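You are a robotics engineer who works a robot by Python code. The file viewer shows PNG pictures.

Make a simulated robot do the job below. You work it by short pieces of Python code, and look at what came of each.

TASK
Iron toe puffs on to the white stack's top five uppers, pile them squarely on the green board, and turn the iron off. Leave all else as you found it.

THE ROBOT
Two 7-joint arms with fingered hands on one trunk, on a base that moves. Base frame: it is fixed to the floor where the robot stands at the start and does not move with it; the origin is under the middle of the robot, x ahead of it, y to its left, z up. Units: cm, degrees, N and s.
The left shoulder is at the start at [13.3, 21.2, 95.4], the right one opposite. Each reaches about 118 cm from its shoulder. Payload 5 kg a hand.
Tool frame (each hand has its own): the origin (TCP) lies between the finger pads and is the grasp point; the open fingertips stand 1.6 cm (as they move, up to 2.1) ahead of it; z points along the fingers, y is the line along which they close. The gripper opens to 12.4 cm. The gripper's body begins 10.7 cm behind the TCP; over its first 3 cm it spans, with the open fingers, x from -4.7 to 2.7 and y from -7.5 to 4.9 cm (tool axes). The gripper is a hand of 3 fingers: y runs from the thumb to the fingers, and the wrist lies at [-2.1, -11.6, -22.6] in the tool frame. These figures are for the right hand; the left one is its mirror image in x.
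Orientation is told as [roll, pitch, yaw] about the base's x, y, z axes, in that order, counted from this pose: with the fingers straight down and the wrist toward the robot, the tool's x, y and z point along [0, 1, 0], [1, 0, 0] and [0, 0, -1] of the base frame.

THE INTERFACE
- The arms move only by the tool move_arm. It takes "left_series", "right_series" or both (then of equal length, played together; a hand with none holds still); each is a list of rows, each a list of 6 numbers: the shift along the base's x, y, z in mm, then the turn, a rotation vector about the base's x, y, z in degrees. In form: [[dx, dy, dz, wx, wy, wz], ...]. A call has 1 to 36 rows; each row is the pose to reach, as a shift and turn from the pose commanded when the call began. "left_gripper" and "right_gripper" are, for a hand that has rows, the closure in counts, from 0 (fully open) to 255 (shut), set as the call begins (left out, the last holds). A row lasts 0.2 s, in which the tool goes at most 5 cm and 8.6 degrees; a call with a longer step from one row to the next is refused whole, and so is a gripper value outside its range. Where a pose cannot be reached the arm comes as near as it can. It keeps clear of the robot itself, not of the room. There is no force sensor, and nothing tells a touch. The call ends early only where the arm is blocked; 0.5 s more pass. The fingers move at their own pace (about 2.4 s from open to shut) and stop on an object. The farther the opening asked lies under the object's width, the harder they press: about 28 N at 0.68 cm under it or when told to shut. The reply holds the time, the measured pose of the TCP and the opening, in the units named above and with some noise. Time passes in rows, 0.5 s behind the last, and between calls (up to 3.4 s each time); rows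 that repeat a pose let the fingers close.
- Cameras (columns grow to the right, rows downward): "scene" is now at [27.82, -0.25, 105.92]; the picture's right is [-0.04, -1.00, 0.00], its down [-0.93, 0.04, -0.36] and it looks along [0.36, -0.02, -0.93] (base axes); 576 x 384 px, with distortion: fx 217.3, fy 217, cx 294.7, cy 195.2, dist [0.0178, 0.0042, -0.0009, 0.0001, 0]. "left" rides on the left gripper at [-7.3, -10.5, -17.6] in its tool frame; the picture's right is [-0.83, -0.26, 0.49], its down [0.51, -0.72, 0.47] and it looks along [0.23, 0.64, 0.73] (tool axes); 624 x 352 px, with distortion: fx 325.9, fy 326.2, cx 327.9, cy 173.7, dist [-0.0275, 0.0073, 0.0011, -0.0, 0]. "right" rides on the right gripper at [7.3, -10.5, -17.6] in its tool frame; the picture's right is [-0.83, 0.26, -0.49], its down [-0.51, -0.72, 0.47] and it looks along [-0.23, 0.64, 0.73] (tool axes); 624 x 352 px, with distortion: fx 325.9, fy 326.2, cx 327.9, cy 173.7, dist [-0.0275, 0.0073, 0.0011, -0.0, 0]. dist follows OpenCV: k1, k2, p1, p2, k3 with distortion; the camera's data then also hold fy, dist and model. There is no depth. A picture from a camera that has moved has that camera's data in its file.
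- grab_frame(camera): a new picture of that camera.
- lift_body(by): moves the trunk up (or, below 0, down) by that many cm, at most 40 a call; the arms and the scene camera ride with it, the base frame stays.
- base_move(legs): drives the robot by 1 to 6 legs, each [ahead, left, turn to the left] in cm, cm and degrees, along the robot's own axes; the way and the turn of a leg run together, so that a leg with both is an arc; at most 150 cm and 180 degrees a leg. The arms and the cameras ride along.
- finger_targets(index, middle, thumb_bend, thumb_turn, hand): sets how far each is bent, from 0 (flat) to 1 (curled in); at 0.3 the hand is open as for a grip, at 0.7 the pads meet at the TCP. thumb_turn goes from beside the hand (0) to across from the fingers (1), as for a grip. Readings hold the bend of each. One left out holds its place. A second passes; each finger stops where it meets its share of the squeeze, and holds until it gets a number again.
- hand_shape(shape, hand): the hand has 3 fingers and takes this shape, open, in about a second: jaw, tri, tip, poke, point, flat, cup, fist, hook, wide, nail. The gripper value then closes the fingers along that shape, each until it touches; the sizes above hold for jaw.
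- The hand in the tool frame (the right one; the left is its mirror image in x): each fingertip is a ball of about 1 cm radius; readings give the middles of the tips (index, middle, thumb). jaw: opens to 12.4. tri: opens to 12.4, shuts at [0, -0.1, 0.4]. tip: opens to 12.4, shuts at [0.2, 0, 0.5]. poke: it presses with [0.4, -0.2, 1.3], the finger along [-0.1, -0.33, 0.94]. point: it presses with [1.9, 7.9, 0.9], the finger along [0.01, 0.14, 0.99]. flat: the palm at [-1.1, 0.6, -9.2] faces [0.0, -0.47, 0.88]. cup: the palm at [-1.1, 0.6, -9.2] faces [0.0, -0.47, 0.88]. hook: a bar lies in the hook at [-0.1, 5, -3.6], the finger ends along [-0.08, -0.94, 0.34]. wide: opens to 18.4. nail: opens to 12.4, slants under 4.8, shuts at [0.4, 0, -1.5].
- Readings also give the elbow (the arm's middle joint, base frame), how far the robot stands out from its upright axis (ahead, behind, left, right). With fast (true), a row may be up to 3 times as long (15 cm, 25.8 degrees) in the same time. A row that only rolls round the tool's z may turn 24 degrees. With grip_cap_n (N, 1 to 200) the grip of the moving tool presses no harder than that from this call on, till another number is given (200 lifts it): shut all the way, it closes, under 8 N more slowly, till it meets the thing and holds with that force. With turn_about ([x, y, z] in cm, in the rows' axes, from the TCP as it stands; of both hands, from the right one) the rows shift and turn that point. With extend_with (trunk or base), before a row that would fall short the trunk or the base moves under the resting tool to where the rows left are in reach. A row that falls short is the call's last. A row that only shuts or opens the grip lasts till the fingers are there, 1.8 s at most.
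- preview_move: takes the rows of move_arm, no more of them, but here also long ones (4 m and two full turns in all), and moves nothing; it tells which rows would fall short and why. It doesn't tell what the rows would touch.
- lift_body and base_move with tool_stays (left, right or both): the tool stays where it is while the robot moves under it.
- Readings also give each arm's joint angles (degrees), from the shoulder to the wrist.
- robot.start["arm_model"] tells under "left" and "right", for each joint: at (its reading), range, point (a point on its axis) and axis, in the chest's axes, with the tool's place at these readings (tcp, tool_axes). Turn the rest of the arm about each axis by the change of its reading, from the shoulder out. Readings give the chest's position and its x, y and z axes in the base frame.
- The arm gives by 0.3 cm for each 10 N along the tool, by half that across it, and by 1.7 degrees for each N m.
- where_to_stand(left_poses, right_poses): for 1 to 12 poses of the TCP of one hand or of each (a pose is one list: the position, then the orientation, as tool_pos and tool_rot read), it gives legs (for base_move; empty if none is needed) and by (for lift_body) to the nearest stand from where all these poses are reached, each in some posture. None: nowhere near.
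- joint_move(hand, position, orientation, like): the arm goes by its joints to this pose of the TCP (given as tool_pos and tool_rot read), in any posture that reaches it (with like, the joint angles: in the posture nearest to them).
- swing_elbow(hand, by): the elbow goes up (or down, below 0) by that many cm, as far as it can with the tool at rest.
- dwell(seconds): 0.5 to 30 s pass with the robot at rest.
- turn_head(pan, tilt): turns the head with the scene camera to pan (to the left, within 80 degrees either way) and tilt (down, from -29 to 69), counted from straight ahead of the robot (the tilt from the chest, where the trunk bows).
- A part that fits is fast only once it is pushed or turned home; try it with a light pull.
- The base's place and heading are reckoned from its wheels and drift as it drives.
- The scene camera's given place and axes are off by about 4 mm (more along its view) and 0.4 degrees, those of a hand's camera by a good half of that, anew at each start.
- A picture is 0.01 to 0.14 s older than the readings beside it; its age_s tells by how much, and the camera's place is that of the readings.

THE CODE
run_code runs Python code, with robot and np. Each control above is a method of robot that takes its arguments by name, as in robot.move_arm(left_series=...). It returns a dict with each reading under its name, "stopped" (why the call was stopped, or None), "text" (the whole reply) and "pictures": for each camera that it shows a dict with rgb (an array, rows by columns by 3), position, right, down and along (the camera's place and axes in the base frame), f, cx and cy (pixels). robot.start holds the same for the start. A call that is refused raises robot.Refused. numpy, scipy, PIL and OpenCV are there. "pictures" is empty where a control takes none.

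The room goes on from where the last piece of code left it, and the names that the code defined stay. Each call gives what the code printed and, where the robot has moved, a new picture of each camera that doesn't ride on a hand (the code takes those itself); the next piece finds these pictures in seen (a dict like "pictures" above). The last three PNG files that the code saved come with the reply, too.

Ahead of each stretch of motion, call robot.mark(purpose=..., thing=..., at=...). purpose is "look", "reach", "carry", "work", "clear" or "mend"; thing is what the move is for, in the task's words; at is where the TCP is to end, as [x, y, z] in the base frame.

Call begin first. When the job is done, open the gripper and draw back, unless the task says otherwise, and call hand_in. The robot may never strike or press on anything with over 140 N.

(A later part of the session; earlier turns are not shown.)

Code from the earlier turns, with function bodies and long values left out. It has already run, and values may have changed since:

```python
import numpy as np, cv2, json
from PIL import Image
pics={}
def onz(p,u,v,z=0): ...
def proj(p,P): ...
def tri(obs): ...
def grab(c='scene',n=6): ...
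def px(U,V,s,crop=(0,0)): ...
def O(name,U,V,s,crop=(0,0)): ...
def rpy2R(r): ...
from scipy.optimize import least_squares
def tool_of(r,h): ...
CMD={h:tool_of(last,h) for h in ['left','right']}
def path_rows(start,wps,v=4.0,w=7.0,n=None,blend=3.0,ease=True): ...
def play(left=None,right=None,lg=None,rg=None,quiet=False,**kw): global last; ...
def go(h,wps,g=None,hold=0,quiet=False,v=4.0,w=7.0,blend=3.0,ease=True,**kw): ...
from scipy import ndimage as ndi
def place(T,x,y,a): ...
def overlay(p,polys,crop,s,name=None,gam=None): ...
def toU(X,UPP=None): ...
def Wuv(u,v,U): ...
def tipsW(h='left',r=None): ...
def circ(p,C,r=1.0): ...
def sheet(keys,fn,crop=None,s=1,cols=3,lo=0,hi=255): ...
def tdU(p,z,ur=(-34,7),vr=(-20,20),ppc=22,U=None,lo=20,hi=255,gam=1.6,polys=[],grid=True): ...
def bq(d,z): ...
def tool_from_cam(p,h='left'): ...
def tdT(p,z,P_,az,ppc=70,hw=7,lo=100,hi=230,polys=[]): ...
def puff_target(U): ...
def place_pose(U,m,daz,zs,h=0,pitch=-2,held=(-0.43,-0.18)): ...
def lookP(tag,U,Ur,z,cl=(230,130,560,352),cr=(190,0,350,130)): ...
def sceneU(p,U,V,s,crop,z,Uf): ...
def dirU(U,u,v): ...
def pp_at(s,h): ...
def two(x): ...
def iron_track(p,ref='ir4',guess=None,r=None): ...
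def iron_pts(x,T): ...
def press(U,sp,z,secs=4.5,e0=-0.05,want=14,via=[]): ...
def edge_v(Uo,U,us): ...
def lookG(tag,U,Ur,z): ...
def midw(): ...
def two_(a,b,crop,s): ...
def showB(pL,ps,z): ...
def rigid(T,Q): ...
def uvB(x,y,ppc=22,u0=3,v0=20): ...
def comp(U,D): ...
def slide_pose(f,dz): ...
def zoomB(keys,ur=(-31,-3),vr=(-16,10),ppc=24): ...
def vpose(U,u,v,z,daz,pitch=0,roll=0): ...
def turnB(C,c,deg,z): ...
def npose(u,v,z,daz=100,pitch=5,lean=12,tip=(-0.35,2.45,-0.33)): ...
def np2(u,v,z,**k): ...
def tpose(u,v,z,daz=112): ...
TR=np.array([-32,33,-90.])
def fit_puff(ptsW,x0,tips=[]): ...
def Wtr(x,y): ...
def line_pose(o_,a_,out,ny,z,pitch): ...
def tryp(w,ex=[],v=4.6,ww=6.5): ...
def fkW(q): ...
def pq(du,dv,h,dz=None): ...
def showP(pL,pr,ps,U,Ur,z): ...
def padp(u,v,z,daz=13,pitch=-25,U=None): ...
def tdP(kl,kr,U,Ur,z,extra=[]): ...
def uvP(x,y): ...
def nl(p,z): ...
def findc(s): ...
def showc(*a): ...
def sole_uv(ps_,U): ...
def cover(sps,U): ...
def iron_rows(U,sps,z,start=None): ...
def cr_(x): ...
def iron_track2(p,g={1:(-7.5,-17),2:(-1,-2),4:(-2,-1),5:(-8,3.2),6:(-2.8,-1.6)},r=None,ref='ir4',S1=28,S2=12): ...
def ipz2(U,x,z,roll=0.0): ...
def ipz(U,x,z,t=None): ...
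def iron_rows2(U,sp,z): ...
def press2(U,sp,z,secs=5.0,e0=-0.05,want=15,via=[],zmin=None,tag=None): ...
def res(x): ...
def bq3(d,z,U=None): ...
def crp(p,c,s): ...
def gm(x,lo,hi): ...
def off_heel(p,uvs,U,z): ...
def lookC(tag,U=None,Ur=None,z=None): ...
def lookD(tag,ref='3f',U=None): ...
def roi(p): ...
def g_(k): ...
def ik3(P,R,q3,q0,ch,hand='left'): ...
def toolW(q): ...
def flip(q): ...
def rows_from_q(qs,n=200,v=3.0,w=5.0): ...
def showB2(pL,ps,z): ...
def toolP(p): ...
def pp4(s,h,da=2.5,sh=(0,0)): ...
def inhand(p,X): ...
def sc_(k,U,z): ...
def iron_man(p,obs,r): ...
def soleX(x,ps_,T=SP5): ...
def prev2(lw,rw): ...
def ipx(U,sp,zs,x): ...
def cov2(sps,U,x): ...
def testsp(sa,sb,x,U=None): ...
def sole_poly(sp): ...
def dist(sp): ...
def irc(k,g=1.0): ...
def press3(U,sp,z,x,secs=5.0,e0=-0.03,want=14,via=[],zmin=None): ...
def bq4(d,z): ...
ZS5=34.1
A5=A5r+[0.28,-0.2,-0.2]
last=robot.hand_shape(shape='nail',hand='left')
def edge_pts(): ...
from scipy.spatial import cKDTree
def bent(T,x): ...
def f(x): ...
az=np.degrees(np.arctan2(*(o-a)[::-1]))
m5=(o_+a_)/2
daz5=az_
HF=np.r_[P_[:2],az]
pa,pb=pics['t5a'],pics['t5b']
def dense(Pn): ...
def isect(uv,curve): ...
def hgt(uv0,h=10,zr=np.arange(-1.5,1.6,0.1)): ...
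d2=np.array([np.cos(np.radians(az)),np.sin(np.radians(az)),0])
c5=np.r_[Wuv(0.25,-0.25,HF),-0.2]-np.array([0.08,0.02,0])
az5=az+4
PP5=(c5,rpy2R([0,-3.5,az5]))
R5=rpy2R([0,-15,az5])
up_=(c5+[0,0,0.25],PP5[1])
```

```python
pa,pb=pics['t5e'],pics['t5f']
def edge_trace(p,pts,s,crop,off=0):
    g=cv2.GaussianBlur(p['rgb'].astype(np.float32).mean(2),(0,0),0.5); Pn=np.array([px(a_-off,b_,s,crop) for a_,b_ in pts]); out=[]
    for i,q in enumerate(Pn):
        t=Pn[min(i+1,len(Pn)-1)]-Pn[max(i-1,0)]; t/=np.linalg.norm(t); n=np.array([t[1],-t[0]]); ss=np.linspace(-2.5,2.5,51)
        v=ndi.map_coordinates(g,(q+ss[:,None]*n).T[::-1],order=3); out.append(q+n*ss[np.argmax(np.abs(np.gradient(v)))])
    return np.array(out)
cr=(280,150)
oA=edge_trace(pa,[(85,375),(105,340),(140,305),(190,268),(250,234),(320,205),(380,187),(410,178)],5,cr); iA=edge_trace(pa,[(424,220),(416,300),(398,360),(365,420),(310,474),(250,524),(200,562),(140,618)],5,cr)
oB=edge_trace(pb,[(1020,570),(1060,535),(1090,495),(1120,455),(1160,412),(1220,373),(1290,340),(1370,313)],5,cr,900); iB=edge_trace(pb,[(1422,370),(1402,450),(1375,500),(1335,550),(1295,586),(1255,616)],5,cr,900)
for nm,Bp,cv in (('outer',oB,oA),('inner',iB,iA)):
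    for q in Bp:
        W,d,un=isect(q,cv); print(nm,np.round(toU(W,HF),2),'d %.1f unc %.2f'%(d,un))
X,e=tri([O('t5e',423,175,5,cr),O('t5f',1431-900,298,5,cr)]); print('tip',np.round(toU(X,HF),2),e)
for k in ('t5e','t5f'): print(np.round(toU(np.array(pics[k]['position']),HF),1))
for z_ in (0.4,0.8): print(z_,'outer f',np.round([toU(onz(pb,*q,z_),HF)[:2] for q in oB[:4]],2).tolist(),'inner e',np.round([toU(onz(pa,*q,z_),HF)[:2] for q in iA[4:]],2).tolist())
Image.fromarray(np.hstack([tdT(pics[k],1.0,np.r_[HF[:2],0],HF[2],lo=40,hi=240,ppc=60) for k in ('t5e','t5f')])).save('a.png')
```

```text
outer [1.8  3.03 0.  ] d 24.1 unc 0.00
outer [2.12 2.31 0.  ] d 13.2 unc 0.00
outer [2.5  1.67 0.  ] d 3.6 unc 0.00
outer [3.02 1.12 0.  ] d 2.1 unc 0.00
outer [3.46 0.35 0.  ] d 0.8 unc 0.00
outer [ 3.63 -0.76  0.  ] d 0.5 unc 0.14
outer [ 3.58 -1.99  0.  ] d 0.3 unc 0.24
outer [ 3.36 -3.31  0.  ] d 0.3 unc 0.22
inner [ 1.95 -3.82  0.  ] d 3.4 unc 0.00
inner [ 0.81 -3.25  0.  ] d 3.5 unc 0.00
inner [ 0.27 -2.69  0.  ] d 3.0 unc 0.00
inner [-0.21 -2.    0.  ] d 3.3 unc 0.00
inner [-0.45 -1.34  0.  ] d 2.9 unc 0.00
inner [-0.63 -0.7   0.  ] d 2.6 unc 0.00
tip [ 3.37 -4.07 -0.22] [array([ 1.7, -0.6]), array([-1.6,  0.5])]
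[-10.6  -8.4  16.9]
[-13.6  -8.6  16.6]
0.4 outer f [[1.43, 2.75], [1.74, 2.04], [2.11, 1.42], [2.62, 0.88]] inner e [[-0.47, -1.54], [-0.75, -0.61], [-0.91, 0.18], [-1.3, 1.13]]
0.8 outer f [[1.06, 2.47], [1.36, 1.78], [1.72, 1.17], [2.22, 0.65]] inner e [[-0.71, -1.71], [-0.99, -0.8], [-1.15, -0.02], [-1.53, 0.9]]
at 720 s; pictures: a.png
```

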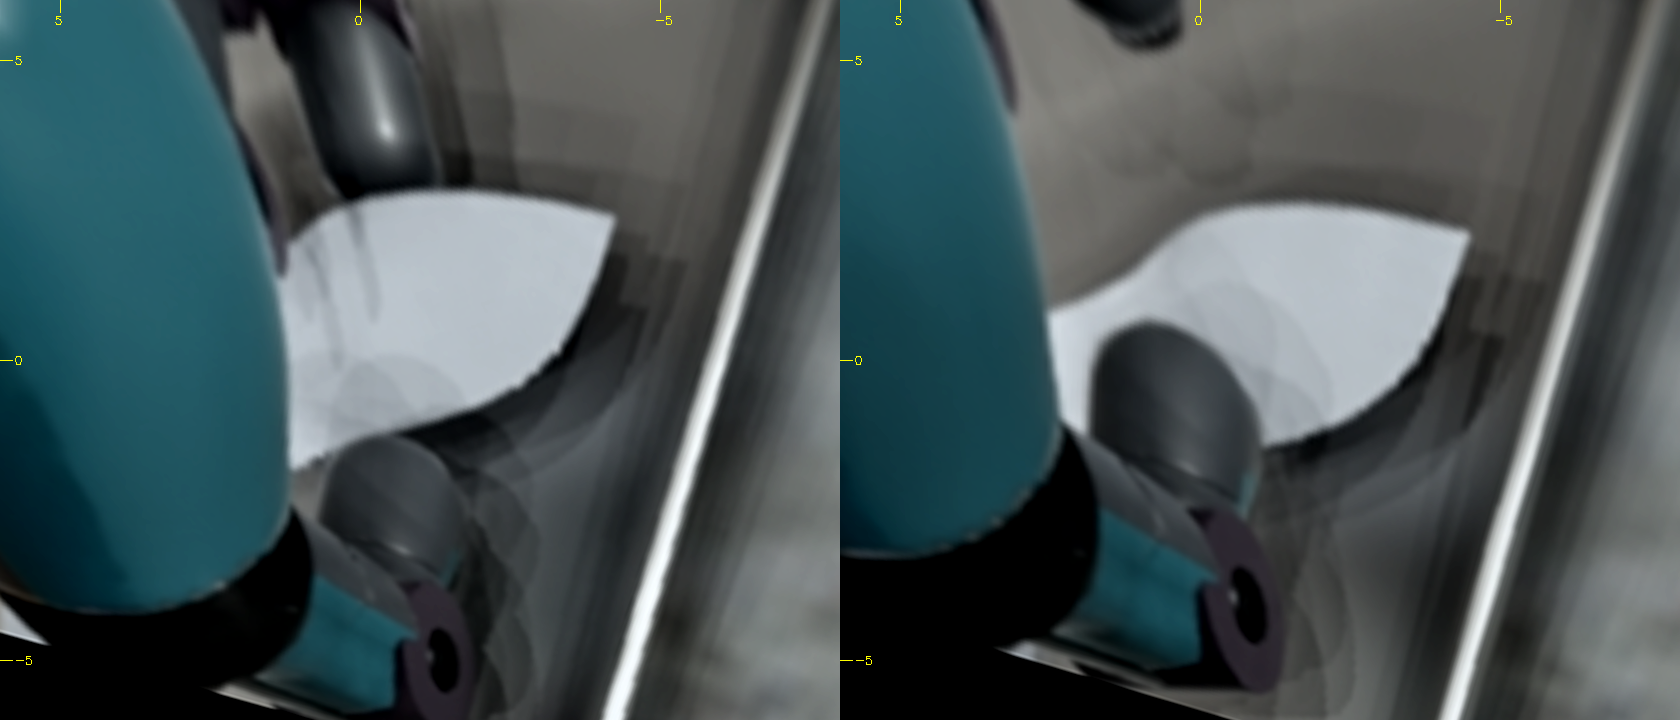

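```python
OUT3=np.array([[0.87,2.76,0.9],[1.19,2.09,0.84],[1.39,1.19,1.0],[1.45,0.4,1.44],[1.48,-0.33,1.8],[1.43,-1.04,2.1],[1.36,-1.89,2.22],[1.16,-2.94,2.36],[0.89,-3.97,2.34],[0.54,-5.08,2.28]])
IN3=np.array([[0.54,-5.08,2.28],[-0.37,-4.59,2.3],[-0.93,-3.93,2.0],[-1.26,-3.05,1.52],[-1.4,-2.18,1.22],[-1.4,-1.17,0.94],[-1.43,-0.34,0.86],[-1.6,0.6,0.8]])
def debias(A_,b):
    c=np.array([-10.9,-7.4,19.8]); return A_+(A_-c)*(b/(c[2]-A_[:,2]))[:,None]
tipB=np.array(px(1431-900,298,5,cr))
for b in (0.15,0.45):
    O3,I3=debias(OUT3,b),debias(IN3,b)
    def mv(A_,x): return np.c_[place(place(A_[:,:2],*x[:3]),*HF),A_[:,2]]
    def f(x): return np.r_[cKDTree(proj(pb,mv(dense(O3),x))).query(oB)[0],cKDTree(proj(pb,mv(dense(I3),x))).query(iB)[0],proj(pb,mv(O3[-1:],x))[0]-tipB]
    s=least_squares(f,[0,0.2,1.],diff_step=1e-2); print(b,np.round(s.x,2),np.round(s.fun,1))
    print(np.round([toU(q,HF) for q in mv(O3,s.x)[1:6]],2).tolist()); print(np.round([toU(q,HF) for q in mv(I3,s.x)[4:]],2).tolist())
overlay(pb,[(np.r_[mv(O3,s.x),mv(I3,s.x)],(255,0,0))],(280,170,460,300),7,'b.png',gam=1.0)
print(last['left_fingertips'],np.round([toU(t,HF) for t in tipsW()],2),np.round(toU(tool_of(last,'left')[0],HF),2))
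```

```text
0.15 [-0.03  0.14  2.82] [0.8 0.5 0.3 0.2 0.5 0.4 0.4 0.6 0.1 1.4 0.8 0.4 0.3 0.6 1.4 0.9]
[[1.15, 2.36, 0.69], [1.39, 1.47, 0.85], [1.49, 0.68, 1.29], [1.56, -0.05, 1.65], [1.55, -0.77, 1.95]]
[[-1.25, -2.06, 1.07], [-1.3, -1.05, 0.79], [-1.37, -0.21, 0.71], [-1.59, 0.73, 0.65]]
0.45 [0.06 0.17 3.04] [0.9 0.7 0.2 0.1 0.4 0.4 0.4 0.6 0.2 1.5 0.9 0.5 0.2 0.5 1.3 0.9]
[[1.41, 2.56, 0.39], [1.67, 1.65, 0.55], [1.78, 0.85, 0.99], [1.86, 0.11, 1.35], [1.85, -0.62, 1.65]]
[[-1.0, -1.94, 0.77], [-1.06, -0.91, 0.49], [-1.13, -0.07, 0.41], [-1.36, 0.88, 0.35]]
[[-0.38, 2.74, -1.46], [1.29, -0.5, -5.63], [-0.35, -2.92, -1.64]] [[ 2.85 -0.52  4.42]
 [-1.46  0.87  7.61]
 [-2.66 -0.86  3.13]] [ 0.56 -0.29  2.3 ]
at 720 s; pictures: b.png
```

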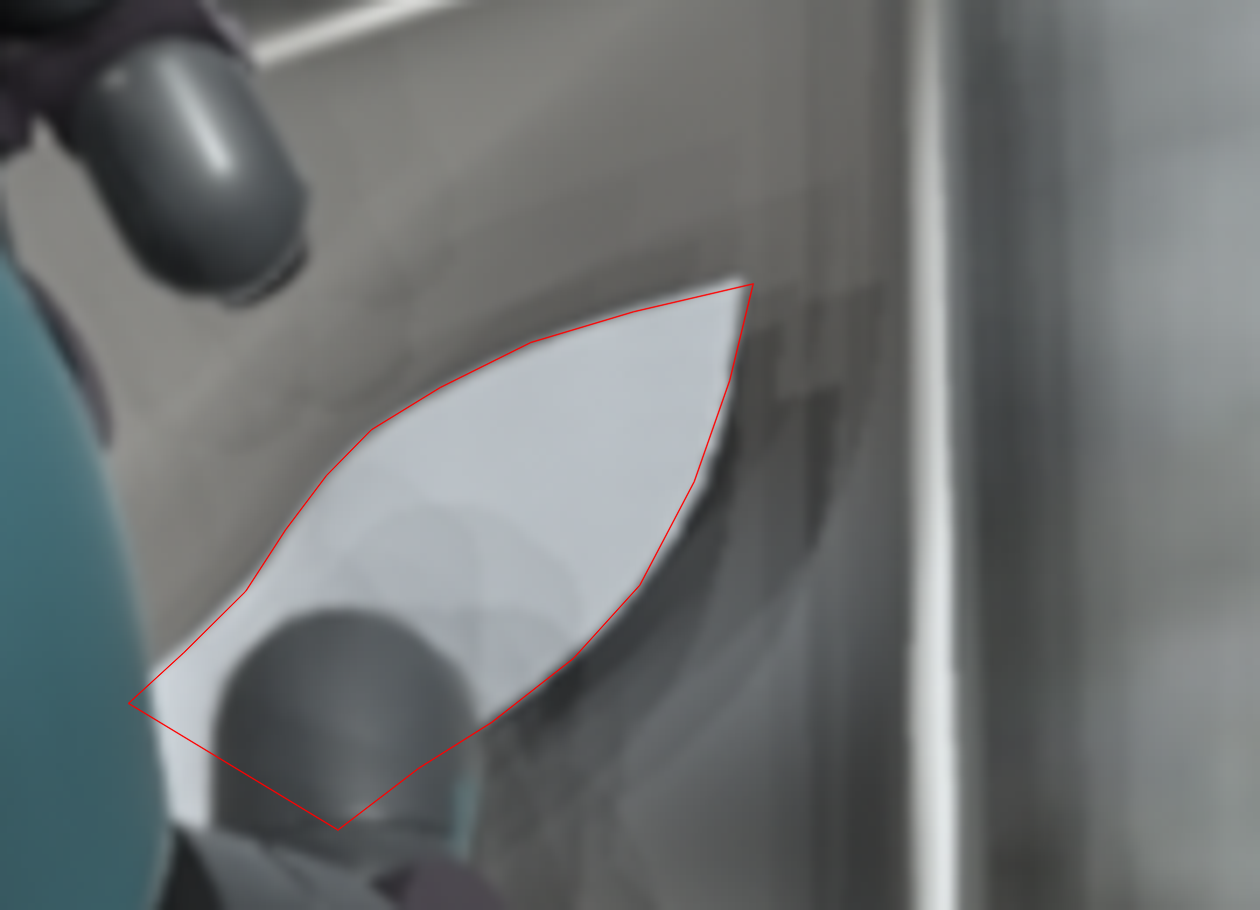

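```python
az5=HF[2]+10.5; c5=np.r_[Wuv(0.2,0.52,HF),0.44]; R5=rpy2R([0,-15,az5]); PP5=(c5,R5)
go('left',[(c5+[0,0,1.5],R5),PP5],v=0.7,w=4,blend=0.2,hold=2); print(last['left_fingertips'],np.round([toU(t,HF) for t in tipsW()],2))
pics['t5c']=grab('left',6)
PP5=(c5-[0,0,0.12],R5)
go('left',[PP5],g=212,hold=2,v=0.1,grip_cap_n=5); print(last['left_fingertips'])
pics['t5d']=grab('left',10)
sheet(['t5c','t5d'],'a.png',(280,150,460,300),5,2,40,230)
```

```text
left [-33.99, 44.21, 0.51] [-0.2, -14.6, -144.5] w 3.56 q [80.1, 50.2, -121.7, 98.9, -131.5, 82.1, 32.6] cmd-err [0.03 0.2  0.07]
right [65.9, 99.15, 50.98] [0.0, 0.1, 135.1] w 0.76 q [-48.6, 104.3, 86.0, 86.8, 116.7, -52.9, -49.9] cmd-err [-0.1   0.15 -0.02]
t 722.0 base [8.23, 22.49, 85.6] chest [9.47, 37.66, 84.88] stopped None
[[-0.38, 2.74, -1.46], [1.29, -0.5, -5.63], [-0.24, -2.79, -1.74]] [[ 2.4   0.4   2.61]
 [-2.02  1.3   5.83]
 [-2.96 -0.44  1.49]]
left [-33.86, 44.27, 0.4] [-0.1, -14.5, -144.6] w 1.95 q [80.0, 50.1, -121.6, 98.6, -131.4, 82.0, 32.4] cmd-err [0.16 0.26 0.08]
right [65.9, 99.15, 50.98] [0.0, 0.1, 135.1] w 0.76 q [-48.6, 104.3, 86.0, 86.8, 116.7, -52.9, -49.9] cmd-err [-0.1   0.15 -0.02]
t 724.0 base [8.23, 22.49, 85.6] chest [9.47, 37.67, 84.88] stopped None
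[[-0.52, 2.05, -1.42], [1.28, -0.4, -5.69], [-0.22, -2.25, -1.56]]
at 725 s; pictures: scene, a.png
```

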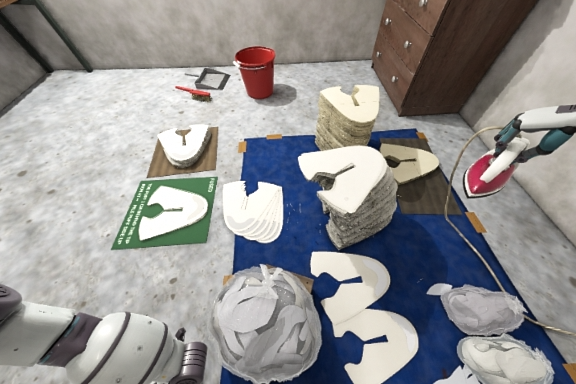

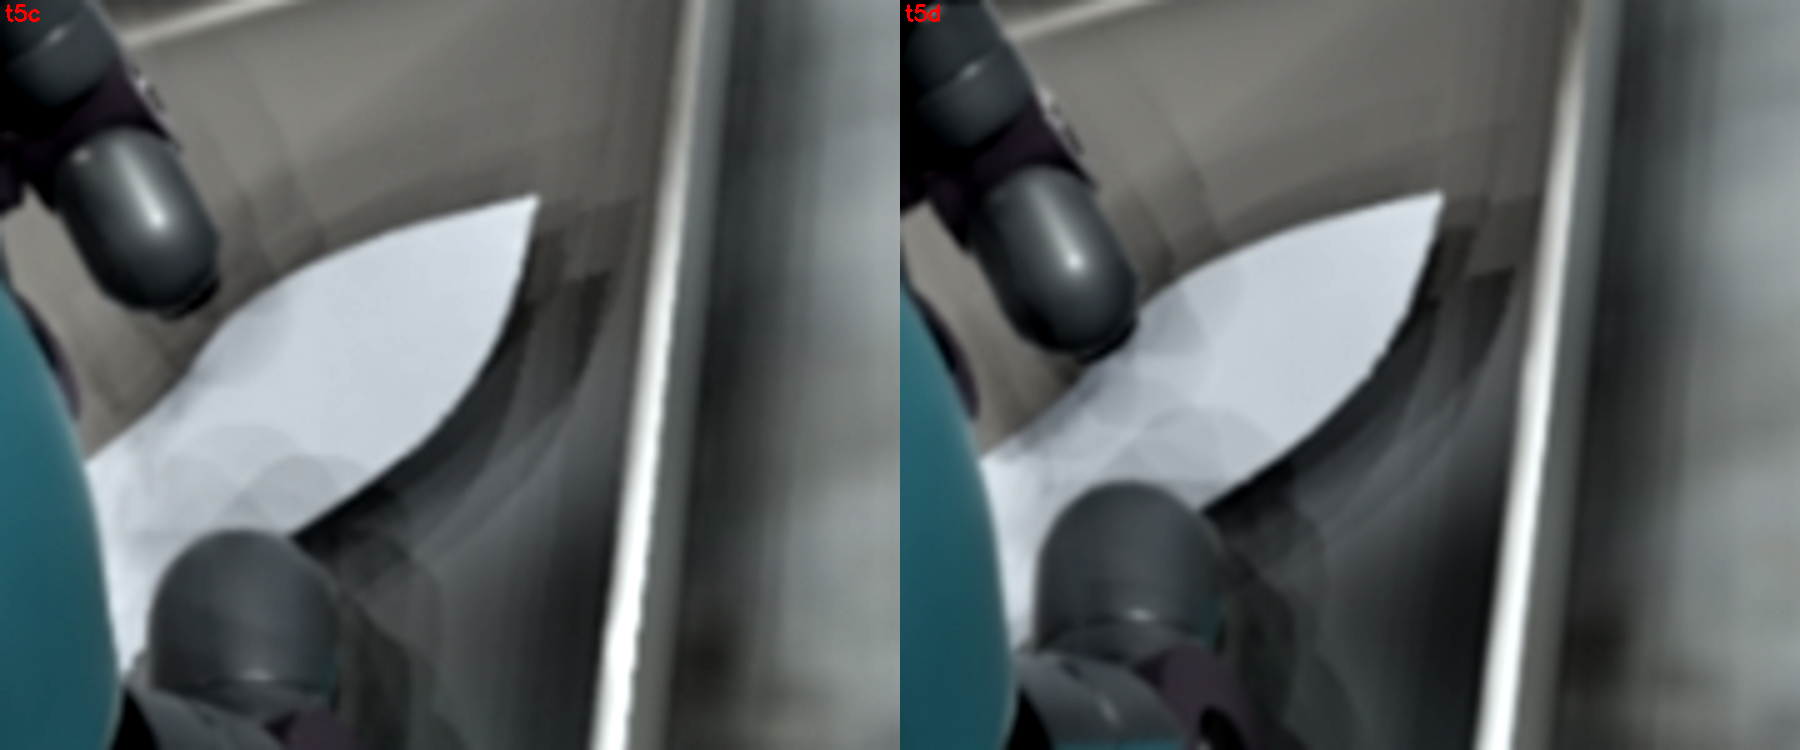

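```python
pd_=pics['t5d']=grab('left',30); P_,R_=tool_of(last,'left')
b=0.3; O3,I3=debias(OUT3,b),debias(IN3,b); xs=np.array([0.02,0.155,2.93])
overlay(pd_,[(np.r_[mv(O3,xs),mv(I3,xs)],(255,0,0))]+[(circ(pd_,t),(255,255,0)) for t in tipsW()],(285,180,385,280),9,'b.png',gam=1.0)
Image.fromarray(np.hstack([gm(crp(pics[k],(285,180,365,270),7.5),20,220) for k in ('t4d','t4f','t5d')])).save('a.png')
u_,v_=px(1110-900,352,5,cr); print('ray of nail tip',[np.round(toU(onz(pd_,u_,v_,z_),HF),2).tolist() for z_ in (0.4,0.8,1.2,1.6)])
print(np.round([toU(t,HF) for t in tipsW()],2),np.round(toU(P_,HF),2))
```

```text
ray of nail tip [[2.36, 0.81, 0.4], [1.94, 0.53, 0.8], [1.52, 0.24, 1.2], [1.1, -0.04, 1.6]]
[[ 1.64  0.14  2.29]
 [-2.07  1.3   5.81]
 [-2.54 -0.32  1.35]] [-0.05  0.36  0.4 ]
at 725 s; pictures: b.png, a.png
```

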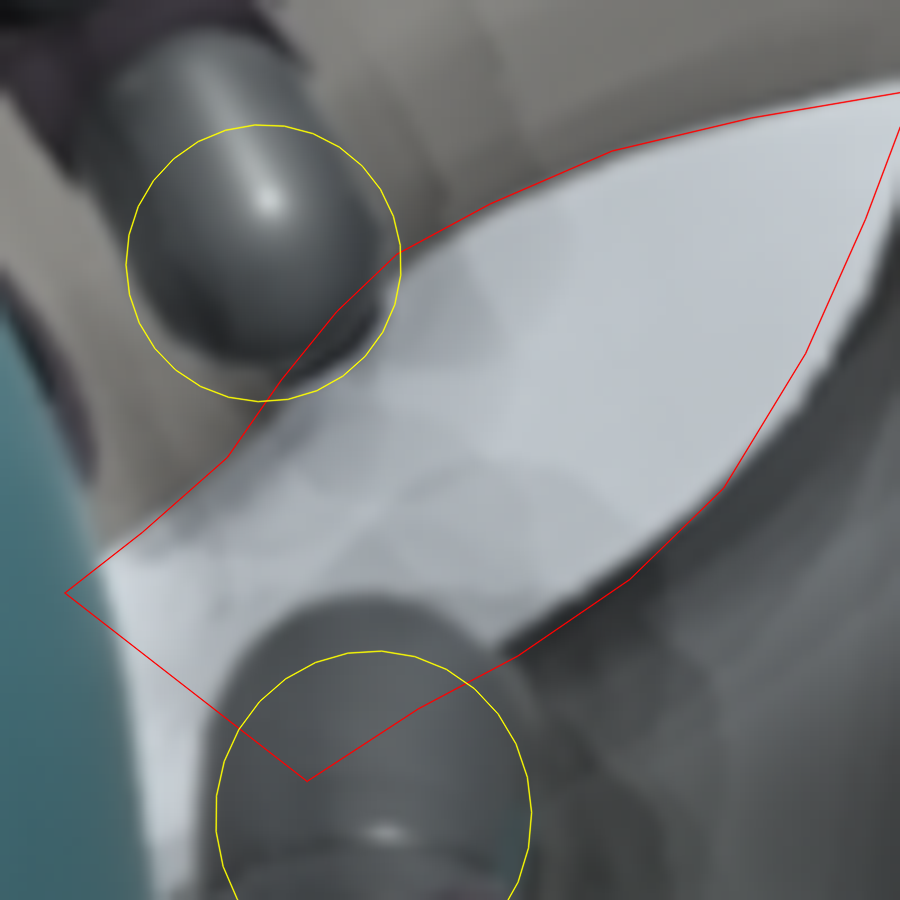

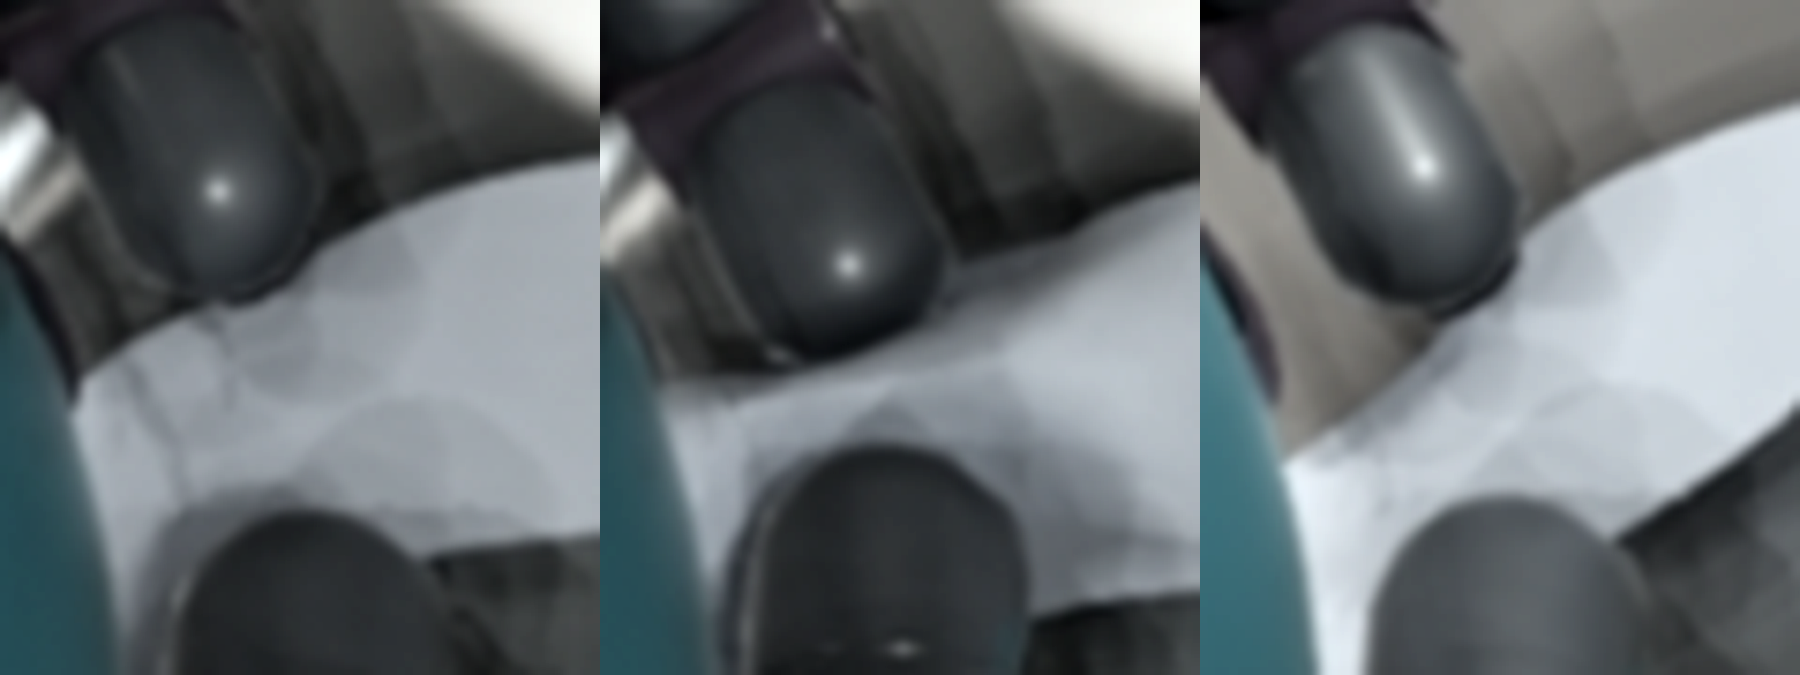

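```python
R5=rpy2R([0,-9,az5]); c5=np.r_[Wuv(0.2,0.58,HF),0.1]; PP5=(c5,R5)
go('left',[(CMD['left'][0]+[0,0,0.1],CMD['left'][1])],g=198,hold=1,v=0.2,quiet=True)
go('left',[PP5],v=0.2,w=3,hold=1); print(last['left_fingertips'],np.round([toU(t,HF) for t in tipsW()],2))
pics['t5c']=grab('left',6)
go('left',[PP5],g=217,hold=2,grip_cap_n=5); print(last['left_fingertips'],np.round([toU(t,HF) for t in tipsW()],2))
pics['t5d2']=grab('left',10)
sheet(['t5c','t5d2'],'a.png',(280,150,460,300),5,2,40,230)
```

```text
left [-33.89, 44.02, 0.15] [0.0, -9.0, -144.3] w 3.02 q [79.6, 52.8, -121.7, 100.8, -136.0, 77.0, 33.1] cmd-err [0.11 0.06 0.05]
right [65.91, 99.15, 50.98] [0.1, 0.1, 135.1] w 0.78 q [-48.6, 104.3, 86.0, 86.8, 116.7, -52.9, -49.9] cmd-err [-0.09  0.15 -0.02]
t 727.4 base [8.23, 22.49, 85.6] chest [9.47, 37.67, 84.88] stopped None
[[-0.49, 2.35, -1.43], [1.28, -0.4, -5.69], [-0.32, -2.6, -1.78]] [[ 2.23  0.48  1.93]
 [-1.42  1.59  5.71]
 [-2.66 -0.27  1.5 ]]
left [-34.04, 44.02, 0.09] [0.0, -9.1, -144.4] w 1.61 q [79.5, 52.6, -121.7, 100.5, -135.8, 77.0, 33.1] cmd-err [-0.04  0.06 -0.01]
right [65.89, 99.16, 50.98] [0.1, 0.1, 135.1] w 0.81 q [-48.6, 104.3, 86.0, 86.8, 116.7, -52.9, -49.9] cmd-err [-0.11  0.16 -0.02]
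t 728.7 base [8.23, 22.49, 85.6] chest [9.45, 37.68, 84.88] stopped None
[[-0.7, 1.34, -1.53], [1.25, -0.53, -6.33], [-0.25, -2.02, -1.81]] [[ 1.41  0.02  1.81]
 [-1.51  1.46  6.26]
 [-1.98 -0.16  1.56]]
at 729 s; pictures: scene, a.png
```

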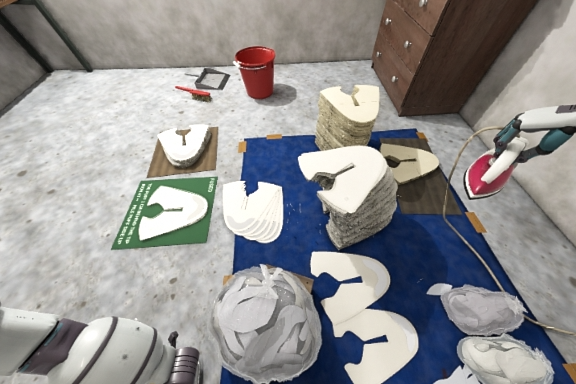

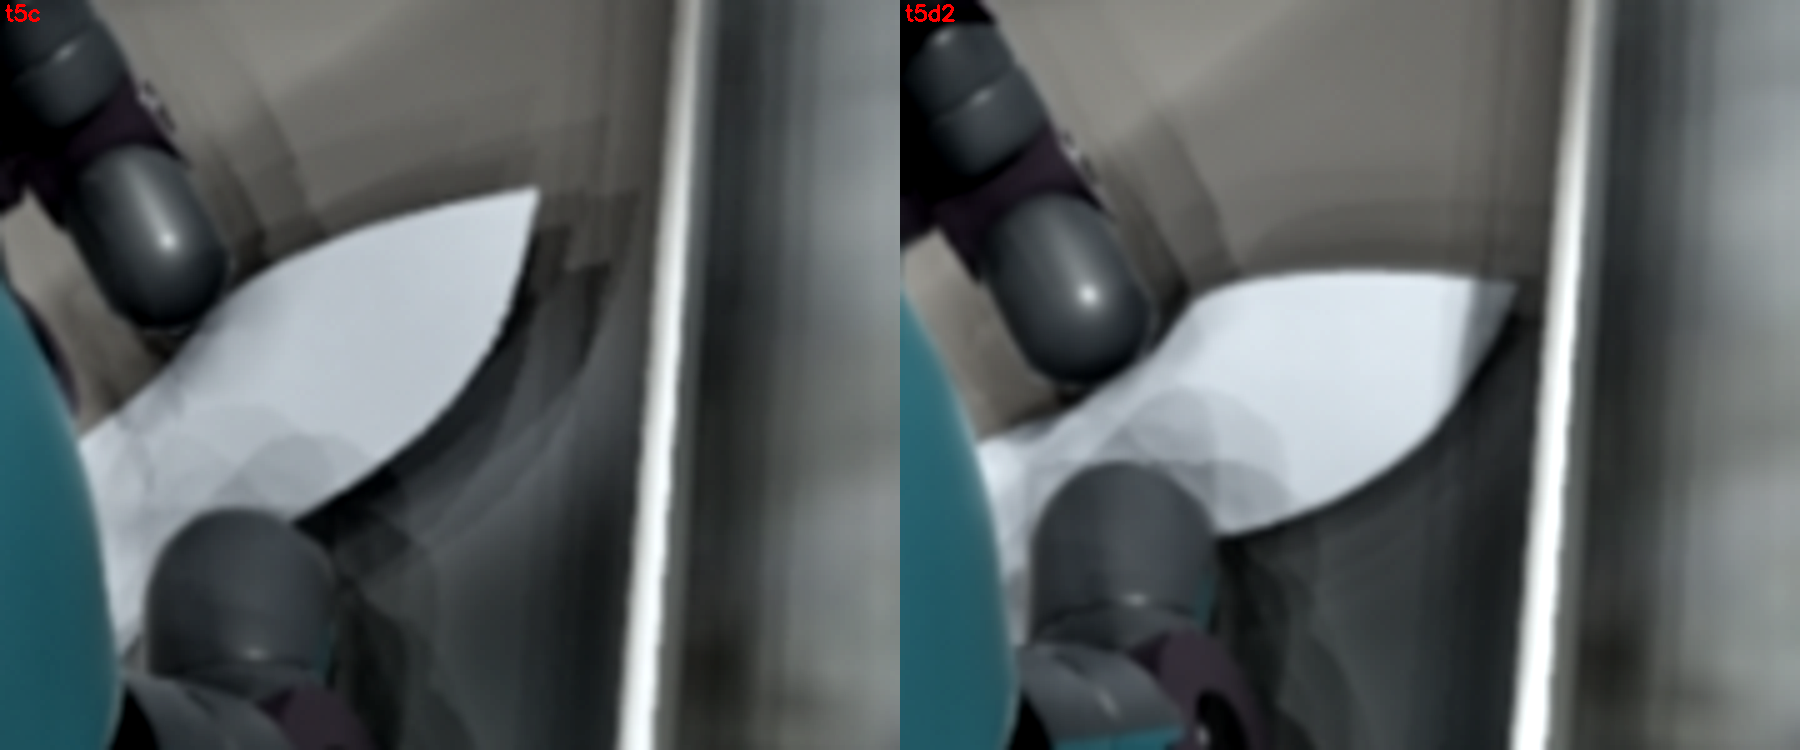

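```python
PP5=(c5+[0,0,0.14],R5)
go('left',[PP5],g=225,hold=3,v=0.3); print(last['left_fingertips'])
pics['t5e']=grab('left',6)
hov=place_pose(A5,m5,daz5,ZS5,0.5,pitch=-9)
robot.mark(purpose='carry',thing='toe puff 5',at=[float(v) for v in np.round(hov[0],1)])
l5=np.array([-np.sin(np.radians(az5)),np.cos(np.radians(az5)),0])
rows=path_rows(CMD['left'],[(PP5[0]+[0,0,0.6],R5)],v=0.3); rows+=path_rows(rows[-1],[(PP5[0]+[0,0,5.0],R5)],v=0.9)
play(left=rows); print(last['left_fingertips'])
pics['t5g']=grab('left',8)
sheet(['t5e','t5g'],'a.png',(130,130,520,352),2.4,2,40,230)
```

```text
left [-33.98, 44.02, 0.06] [0.1, -9.1, -144.4] w 1.47 q [79.5, 52.7, -121.6, 100.7, -135.8, 77.2, 33.1] cmd-err [ 0.02  0.06 -0.18]
right [65.89, 99.16, 50.98] [0.0, 0.1, 135.1] w 0.81 q [-48.6, 104.3, 86.0, 86.8, 116.7, -52.9, -49.9] cmd-err [-0.11  0.16 -0.02]
t 729.8 base [8.23, 22.49, 85.6] chest [9.44, 37.68, 84.88] stopped None
[[-0.56, 1.7, -1.48], [1.21, -0.47, -5.74], [-0.29, -1.8, -1.79]]
left [-33.96, 44.0, 5.16] [0.1, -9.1, -144.4] w 1.4 q [82.3, 57.1, -122.5, 108.7, -136.7, 80.7, 34.3] cmd-err [ 0.04  0.04 -0.08]
right [65.89, 99.16, 50.97] [0.1, 0.1, 135.1] w 0.81 q [-48.7, 104.4, 86.0, 86.7, 116.8, -52.9, -49.9] cmd-err [-0.11  0.16 -0.03]
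t 732.3 base [8.23, 22.49, 85.6] chest [9.45, 37.67, 84.93] stopped None
[[-0.56, 1.7, -1.48], [1.21, -0.47, -5.74], [-0.2, -1.86, -1.6]]
at 732 s; pictures: scene, a.png
```

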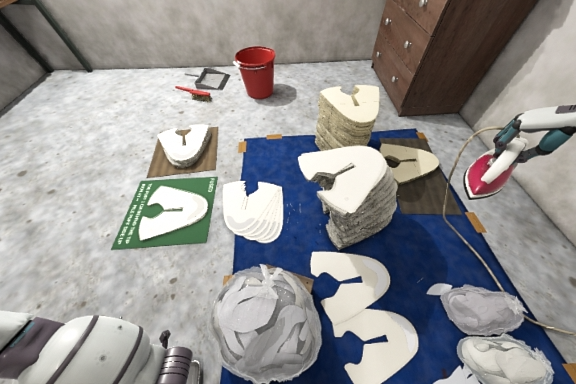

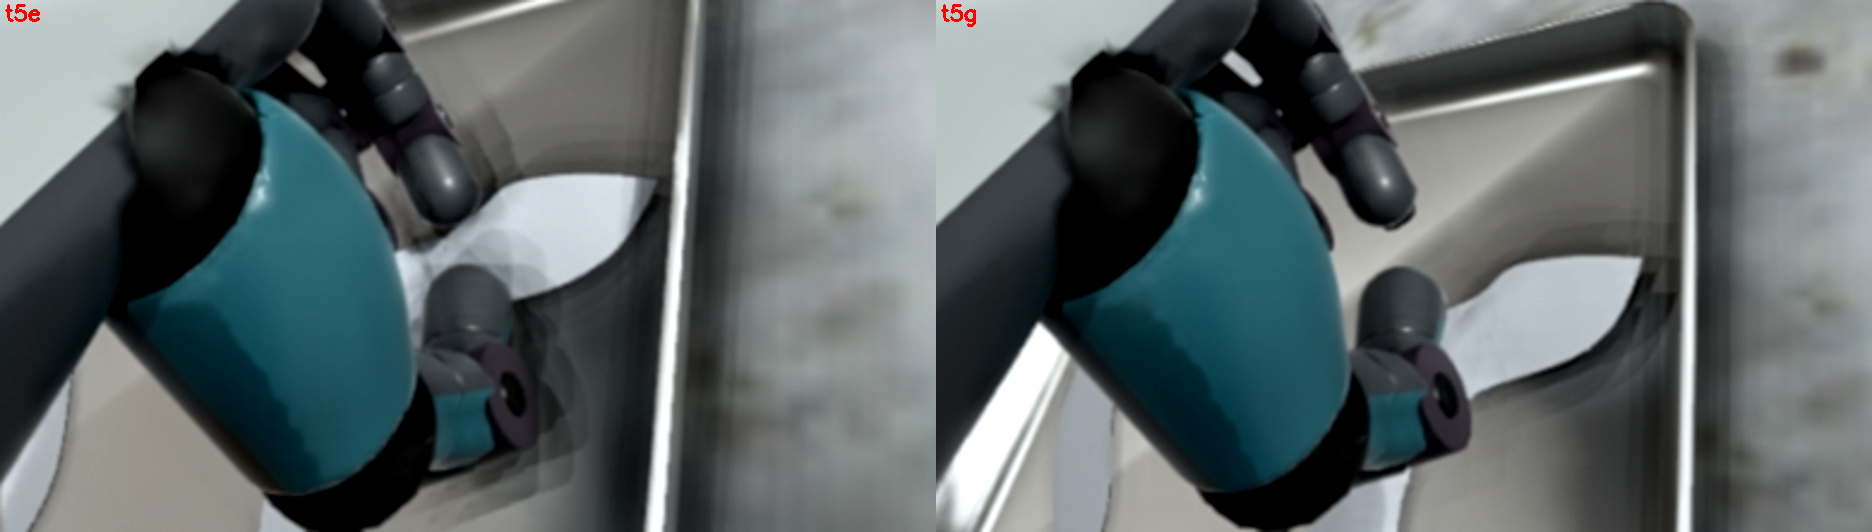

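```python
pics['t5g']=grab('left',20)
robot.mark(purpose='mend',thing='toe puff 5 (pinch it again)',at=[float(v) for v in np.round(c5,1)])
d5=np.array([np.cos(np.radians(az5)),np.sin(np.radians(az5)),0])
go('left',[(c5+[0,0,2.0],R5)],g=184,v=1.2,hold=1); print(last['left_fingertips'])
pics['t5h']=grab('left',20)
sheet(['t5g','t5h'],'a.png',(290,180,450,320),6,2,40,230)
Image.fromarray(np.hstack([tdT(pics[k],0.8,np.r_[HF[:2],0],HF[2],lo=40,hi=240,ppc=50) for k in ('t5f','t5g','t5h')])).save('b.png')
```

```text
left [-34.03, 43.98, 1.91] [0.1, -9.2, -144.4] w 3.4 q [80.4, 54.4, -121.8, 103.6, -136.2, 78.6, 33.5] cmd-err [-0.03  0.02 -0.19]
right [65.89, 99.16, 50.98] [0.0, 0.1, 135.1] w 0.81 q [-48.7, 104.4, 86.0, 86.8, 116.7, -52.9, -49.9] cmd-err [-0.11  0.16 -0.02]
t 733.6 base [8.23, 22.49, 85.6] chest [9.44, 37.67, 84.93] stopped None
[[-0.35, 2.69, -1.47], [1.21, -0.47, -5.74], [-0.22, -2.79, -1.69]]
at 734 s; pictures: scene, a.png
```

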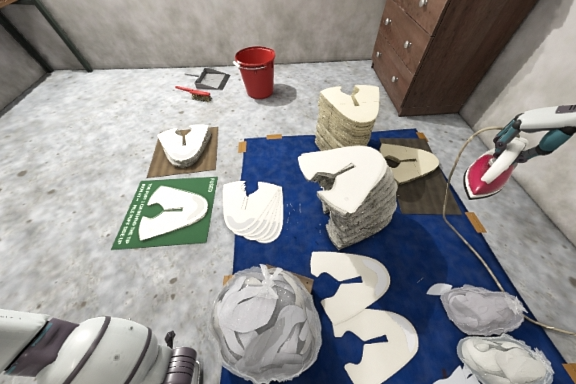

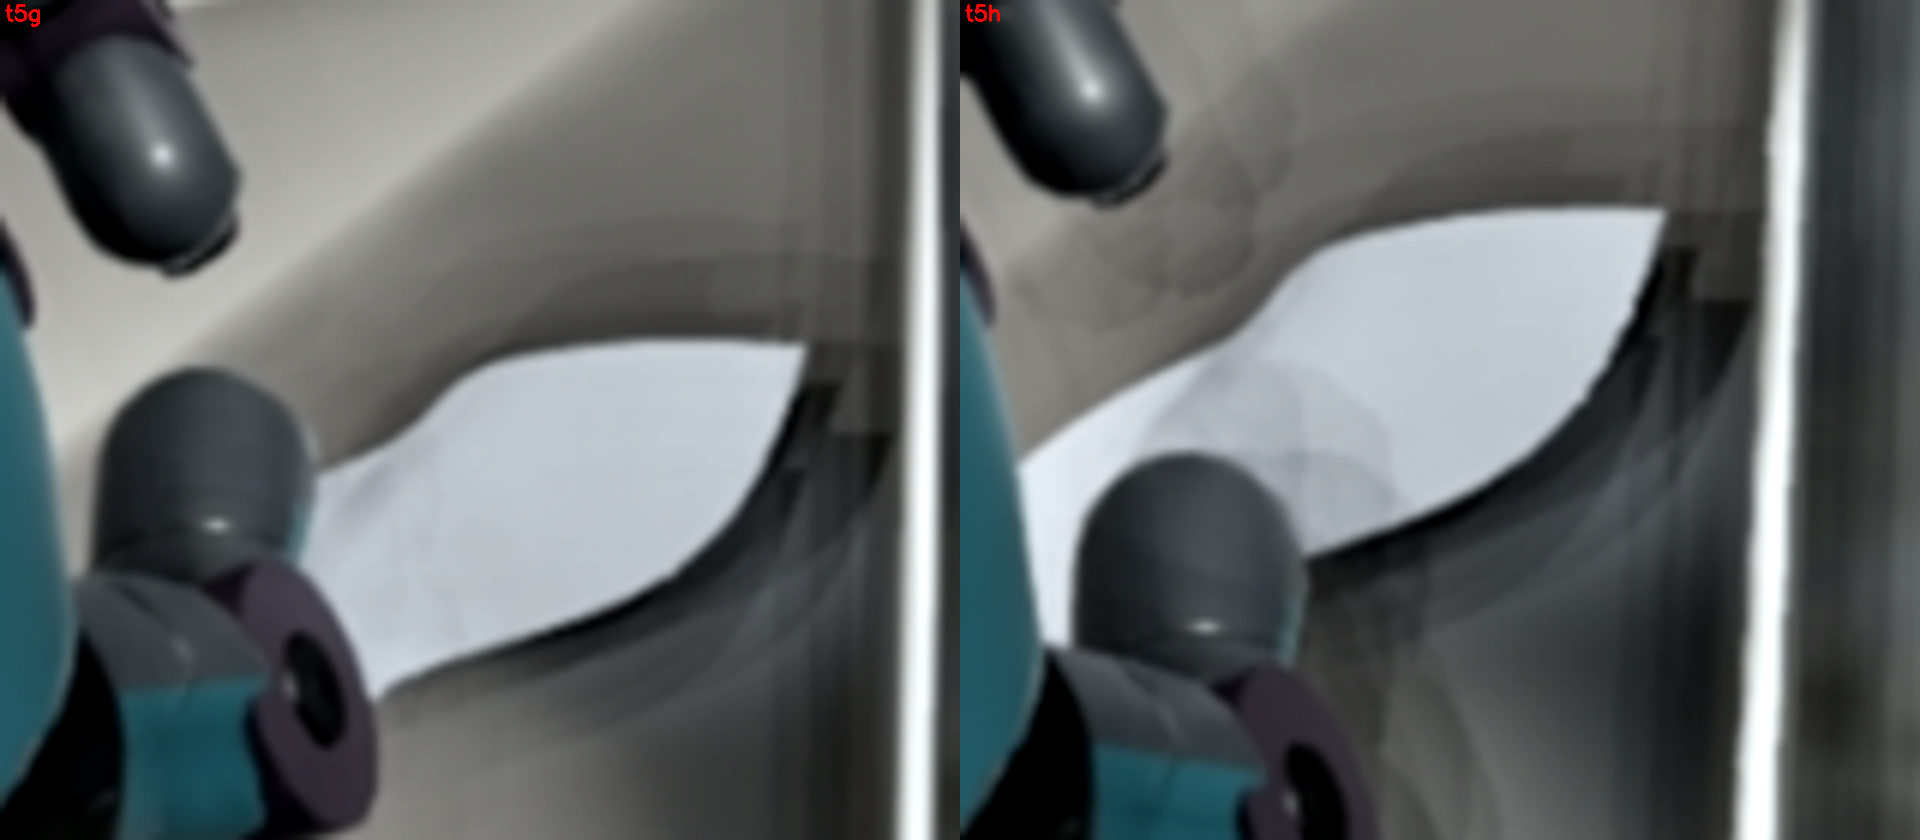

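```python
pa,pb=pics['t5g'],pics['t5h']; cr=(290,180)
oA=edge_trace(pa,[(325,472),(380,448),(420,420),(450,388),(490,362),(560,347),(660,340),(760,342)],6,cr); iA=edge_trace(pa,[(790,400),(760,470),(720,535),(660,585),(580,618),(490,648),(430,667),(390,690)],6,cr)
oB=edge_trace(pb,[(1080,418),(1150,377),(1210,346),(1250,318),(1280,283),(1330,244),(1420,220),(1540,209)],6,cr,960); iB=edge_trace(pb,[(1600,365),(1540,440),(1470,493),(1400,525),(1350,542),(1315,555)],6,cr,960)
EO=[];EI=[]
for nm,Bp,cv,L_ in (('outer',oB,oA,EO),('inner',iB,iA,EI)):
    for q in Bp:
        W,d,un=isect(q,cv); L_.append(W); print(nm,np.round(toU(W,HF),2),'d %.1f unc %.2f'%(d,un))
X,e=tri([O('t5g',808,346,6,cr),O('t5h',1666-960,210,6,cr)]); print('tip',np.round(toU(X,HF),2),e)
for z_ in (0.3,0.6): print(z_,'outer h',np.round([toU(onz(pb,*q,z_),HF)[:2] for q in oB[:4]],2).tolist(),'inner g',np.round([toU(onz(pa,*q,z_),HF)[:2] for q in iA[4:]],2).tolist())
Image.fromarray(np.hstack([tdT(pics[k],0.8,np.r_[HF[:2],0],HF[2],lo=40,hi=240,ppc=50) for k in ('t5f','t5g','t5h')])).save('b.png')
```

```text
outer [-0.55  1.06  2.98] d 13.3 unc 0.00
outer [1.02 1.37 1.12] d 1.7 unc 0.00
outer [1.57 0.89 0.52] d 0.0 unc 1.06
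outer [1.62 0.23 0.7 ] d 0.1 unc 0.98
outer [ 1.45 -0.53  1.34] d 0.0 unc 0.90
outer [ 1.46 -1.35  1.66] d 0.1 unc 0.92
outer [ 1.05 -2.6   2.02] d 0.1 unc 1.02
outer [ 0.56 -3.97  2.16] d 0.1 unc 1.08
inner [-0.74 -3.97  1.08] d 0.2 unc 0.98
inner [-1.19 -3.12  0.88] d 0.1 unc 0.98
inner [-1.34 -2.17  0.62] d 0.2 unc 1.08
inner [-1.36 -1.29  0.48] d 0.2 unc 1.14
inner [-1.48 -0.78  0.66] d 0.2 unc 1.14
inner [-1.52 -0.38  0.7 ] d 0.1 unc 1.18
tip [ 0.14 -5.18  2.01] [array([-0., -0.]), array([-0., -0.])]
0.3 outer h [[1.4, 2.92], [1.63, 1.89], [1.73, 1.02], [1.93, 0.45]] inner g [[-1.27, -1.48], [-1.31, -0.32], [-1.34, 0.48], [-1.44, 1.05]]
0.6 outer h [[1.18, 2.71], [1.4, 1.7], [1.51, 0.85], [1.7, 0.29]] inner g [[-1.41, -1.59], [-1.46, -0.45], [-1.49, 0.34], [-1.59, 0.9]]
at 734 s; pictures: none, as the robot has not moved
```

```python
az5=HF[2]+5; R5=rpy2R([0,-3.5,az5]); c5=np.r_[Wuv(0.1,0.55,HF),-0.2]; PP5=(c5,R5)
go('left',[(c5+[0,0,1.4],R5),PP5],v=0.7,w=4,blend=0.2,hold=2); print(last['left_fingertips'],np.round([toU(t,HF) for t in tipsW()],2))
pics['t5c']=grab('left',6)
go('left',[PP5],g=228,hold=4,grip_cap_n=8); print(last['left_fingertips'],np.round([toU(t,HF) for t in tipsW()],2))
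pics['t5d3']=grab('left',10)
sheet(['t5c','t5d3'],'a.png',(280,150,460,300),5,2,40,230)
```

```text
left [-33.88, 44.07, -0.17] [-0.1, -3.3, -150.1] w 3.46 q [79.8, 54.2, -124.3, 102.9, -144.3, 73.6, 33.0] cmd-err [0.04 0.04 0.03]
right [65.9, 99.15, 50.99] [0.0, 0.1, 135.1] w 0.81 q [-48.6, 104.3, 86.0, 86.8, 116.7, -52.9, -49.9] cmd-err [-0.1   0.15 -0.01]
t 735.4 base [8.23, 22.49, 85.6] chest [9.46, 37.66, 84.88] stopped None
[[-0.35, 2.69, -1.47], [1.14, -0.38, -5.69], [-0.38, -2.67, -1.67]] [[ 2.67  0.4   1.45]
 [-0.75  1.62  5.49]
 [-2.67 -0.08  1.34]]
left [-33.97, 44.11, -0.26] [0.0, -3.5, -150.1] w 0.65 q [79.8, 54.1, -124.3, 102.7, -144.1, 73.8, 32.9] cmd-err [-0.05  0.08 -0.06]
right [65.9, 99.16, 50.98] [0.1, 0.1, 135.1] w 0.81 q [-48.6, 104.3, 86.0, 86.8, 116.7, -52.9, -49.9] cmd-err [-0.1   0.16 -0.02]
t 737.6 base [8.23, 22.49, 85.6] chest [9.46, 37.67, 84.88] stopped None
[[-0.6, 1.0, -1.53], [1.2, -0.57, -6.24], [-0.24, -1.46, -1.82]] [[ 1.07 -0.07  1.33]
 [-0.93  1.57  5.93]
 [-1.43  0.08  1.47]]
at 738 s; pictures: scene, a.png
```

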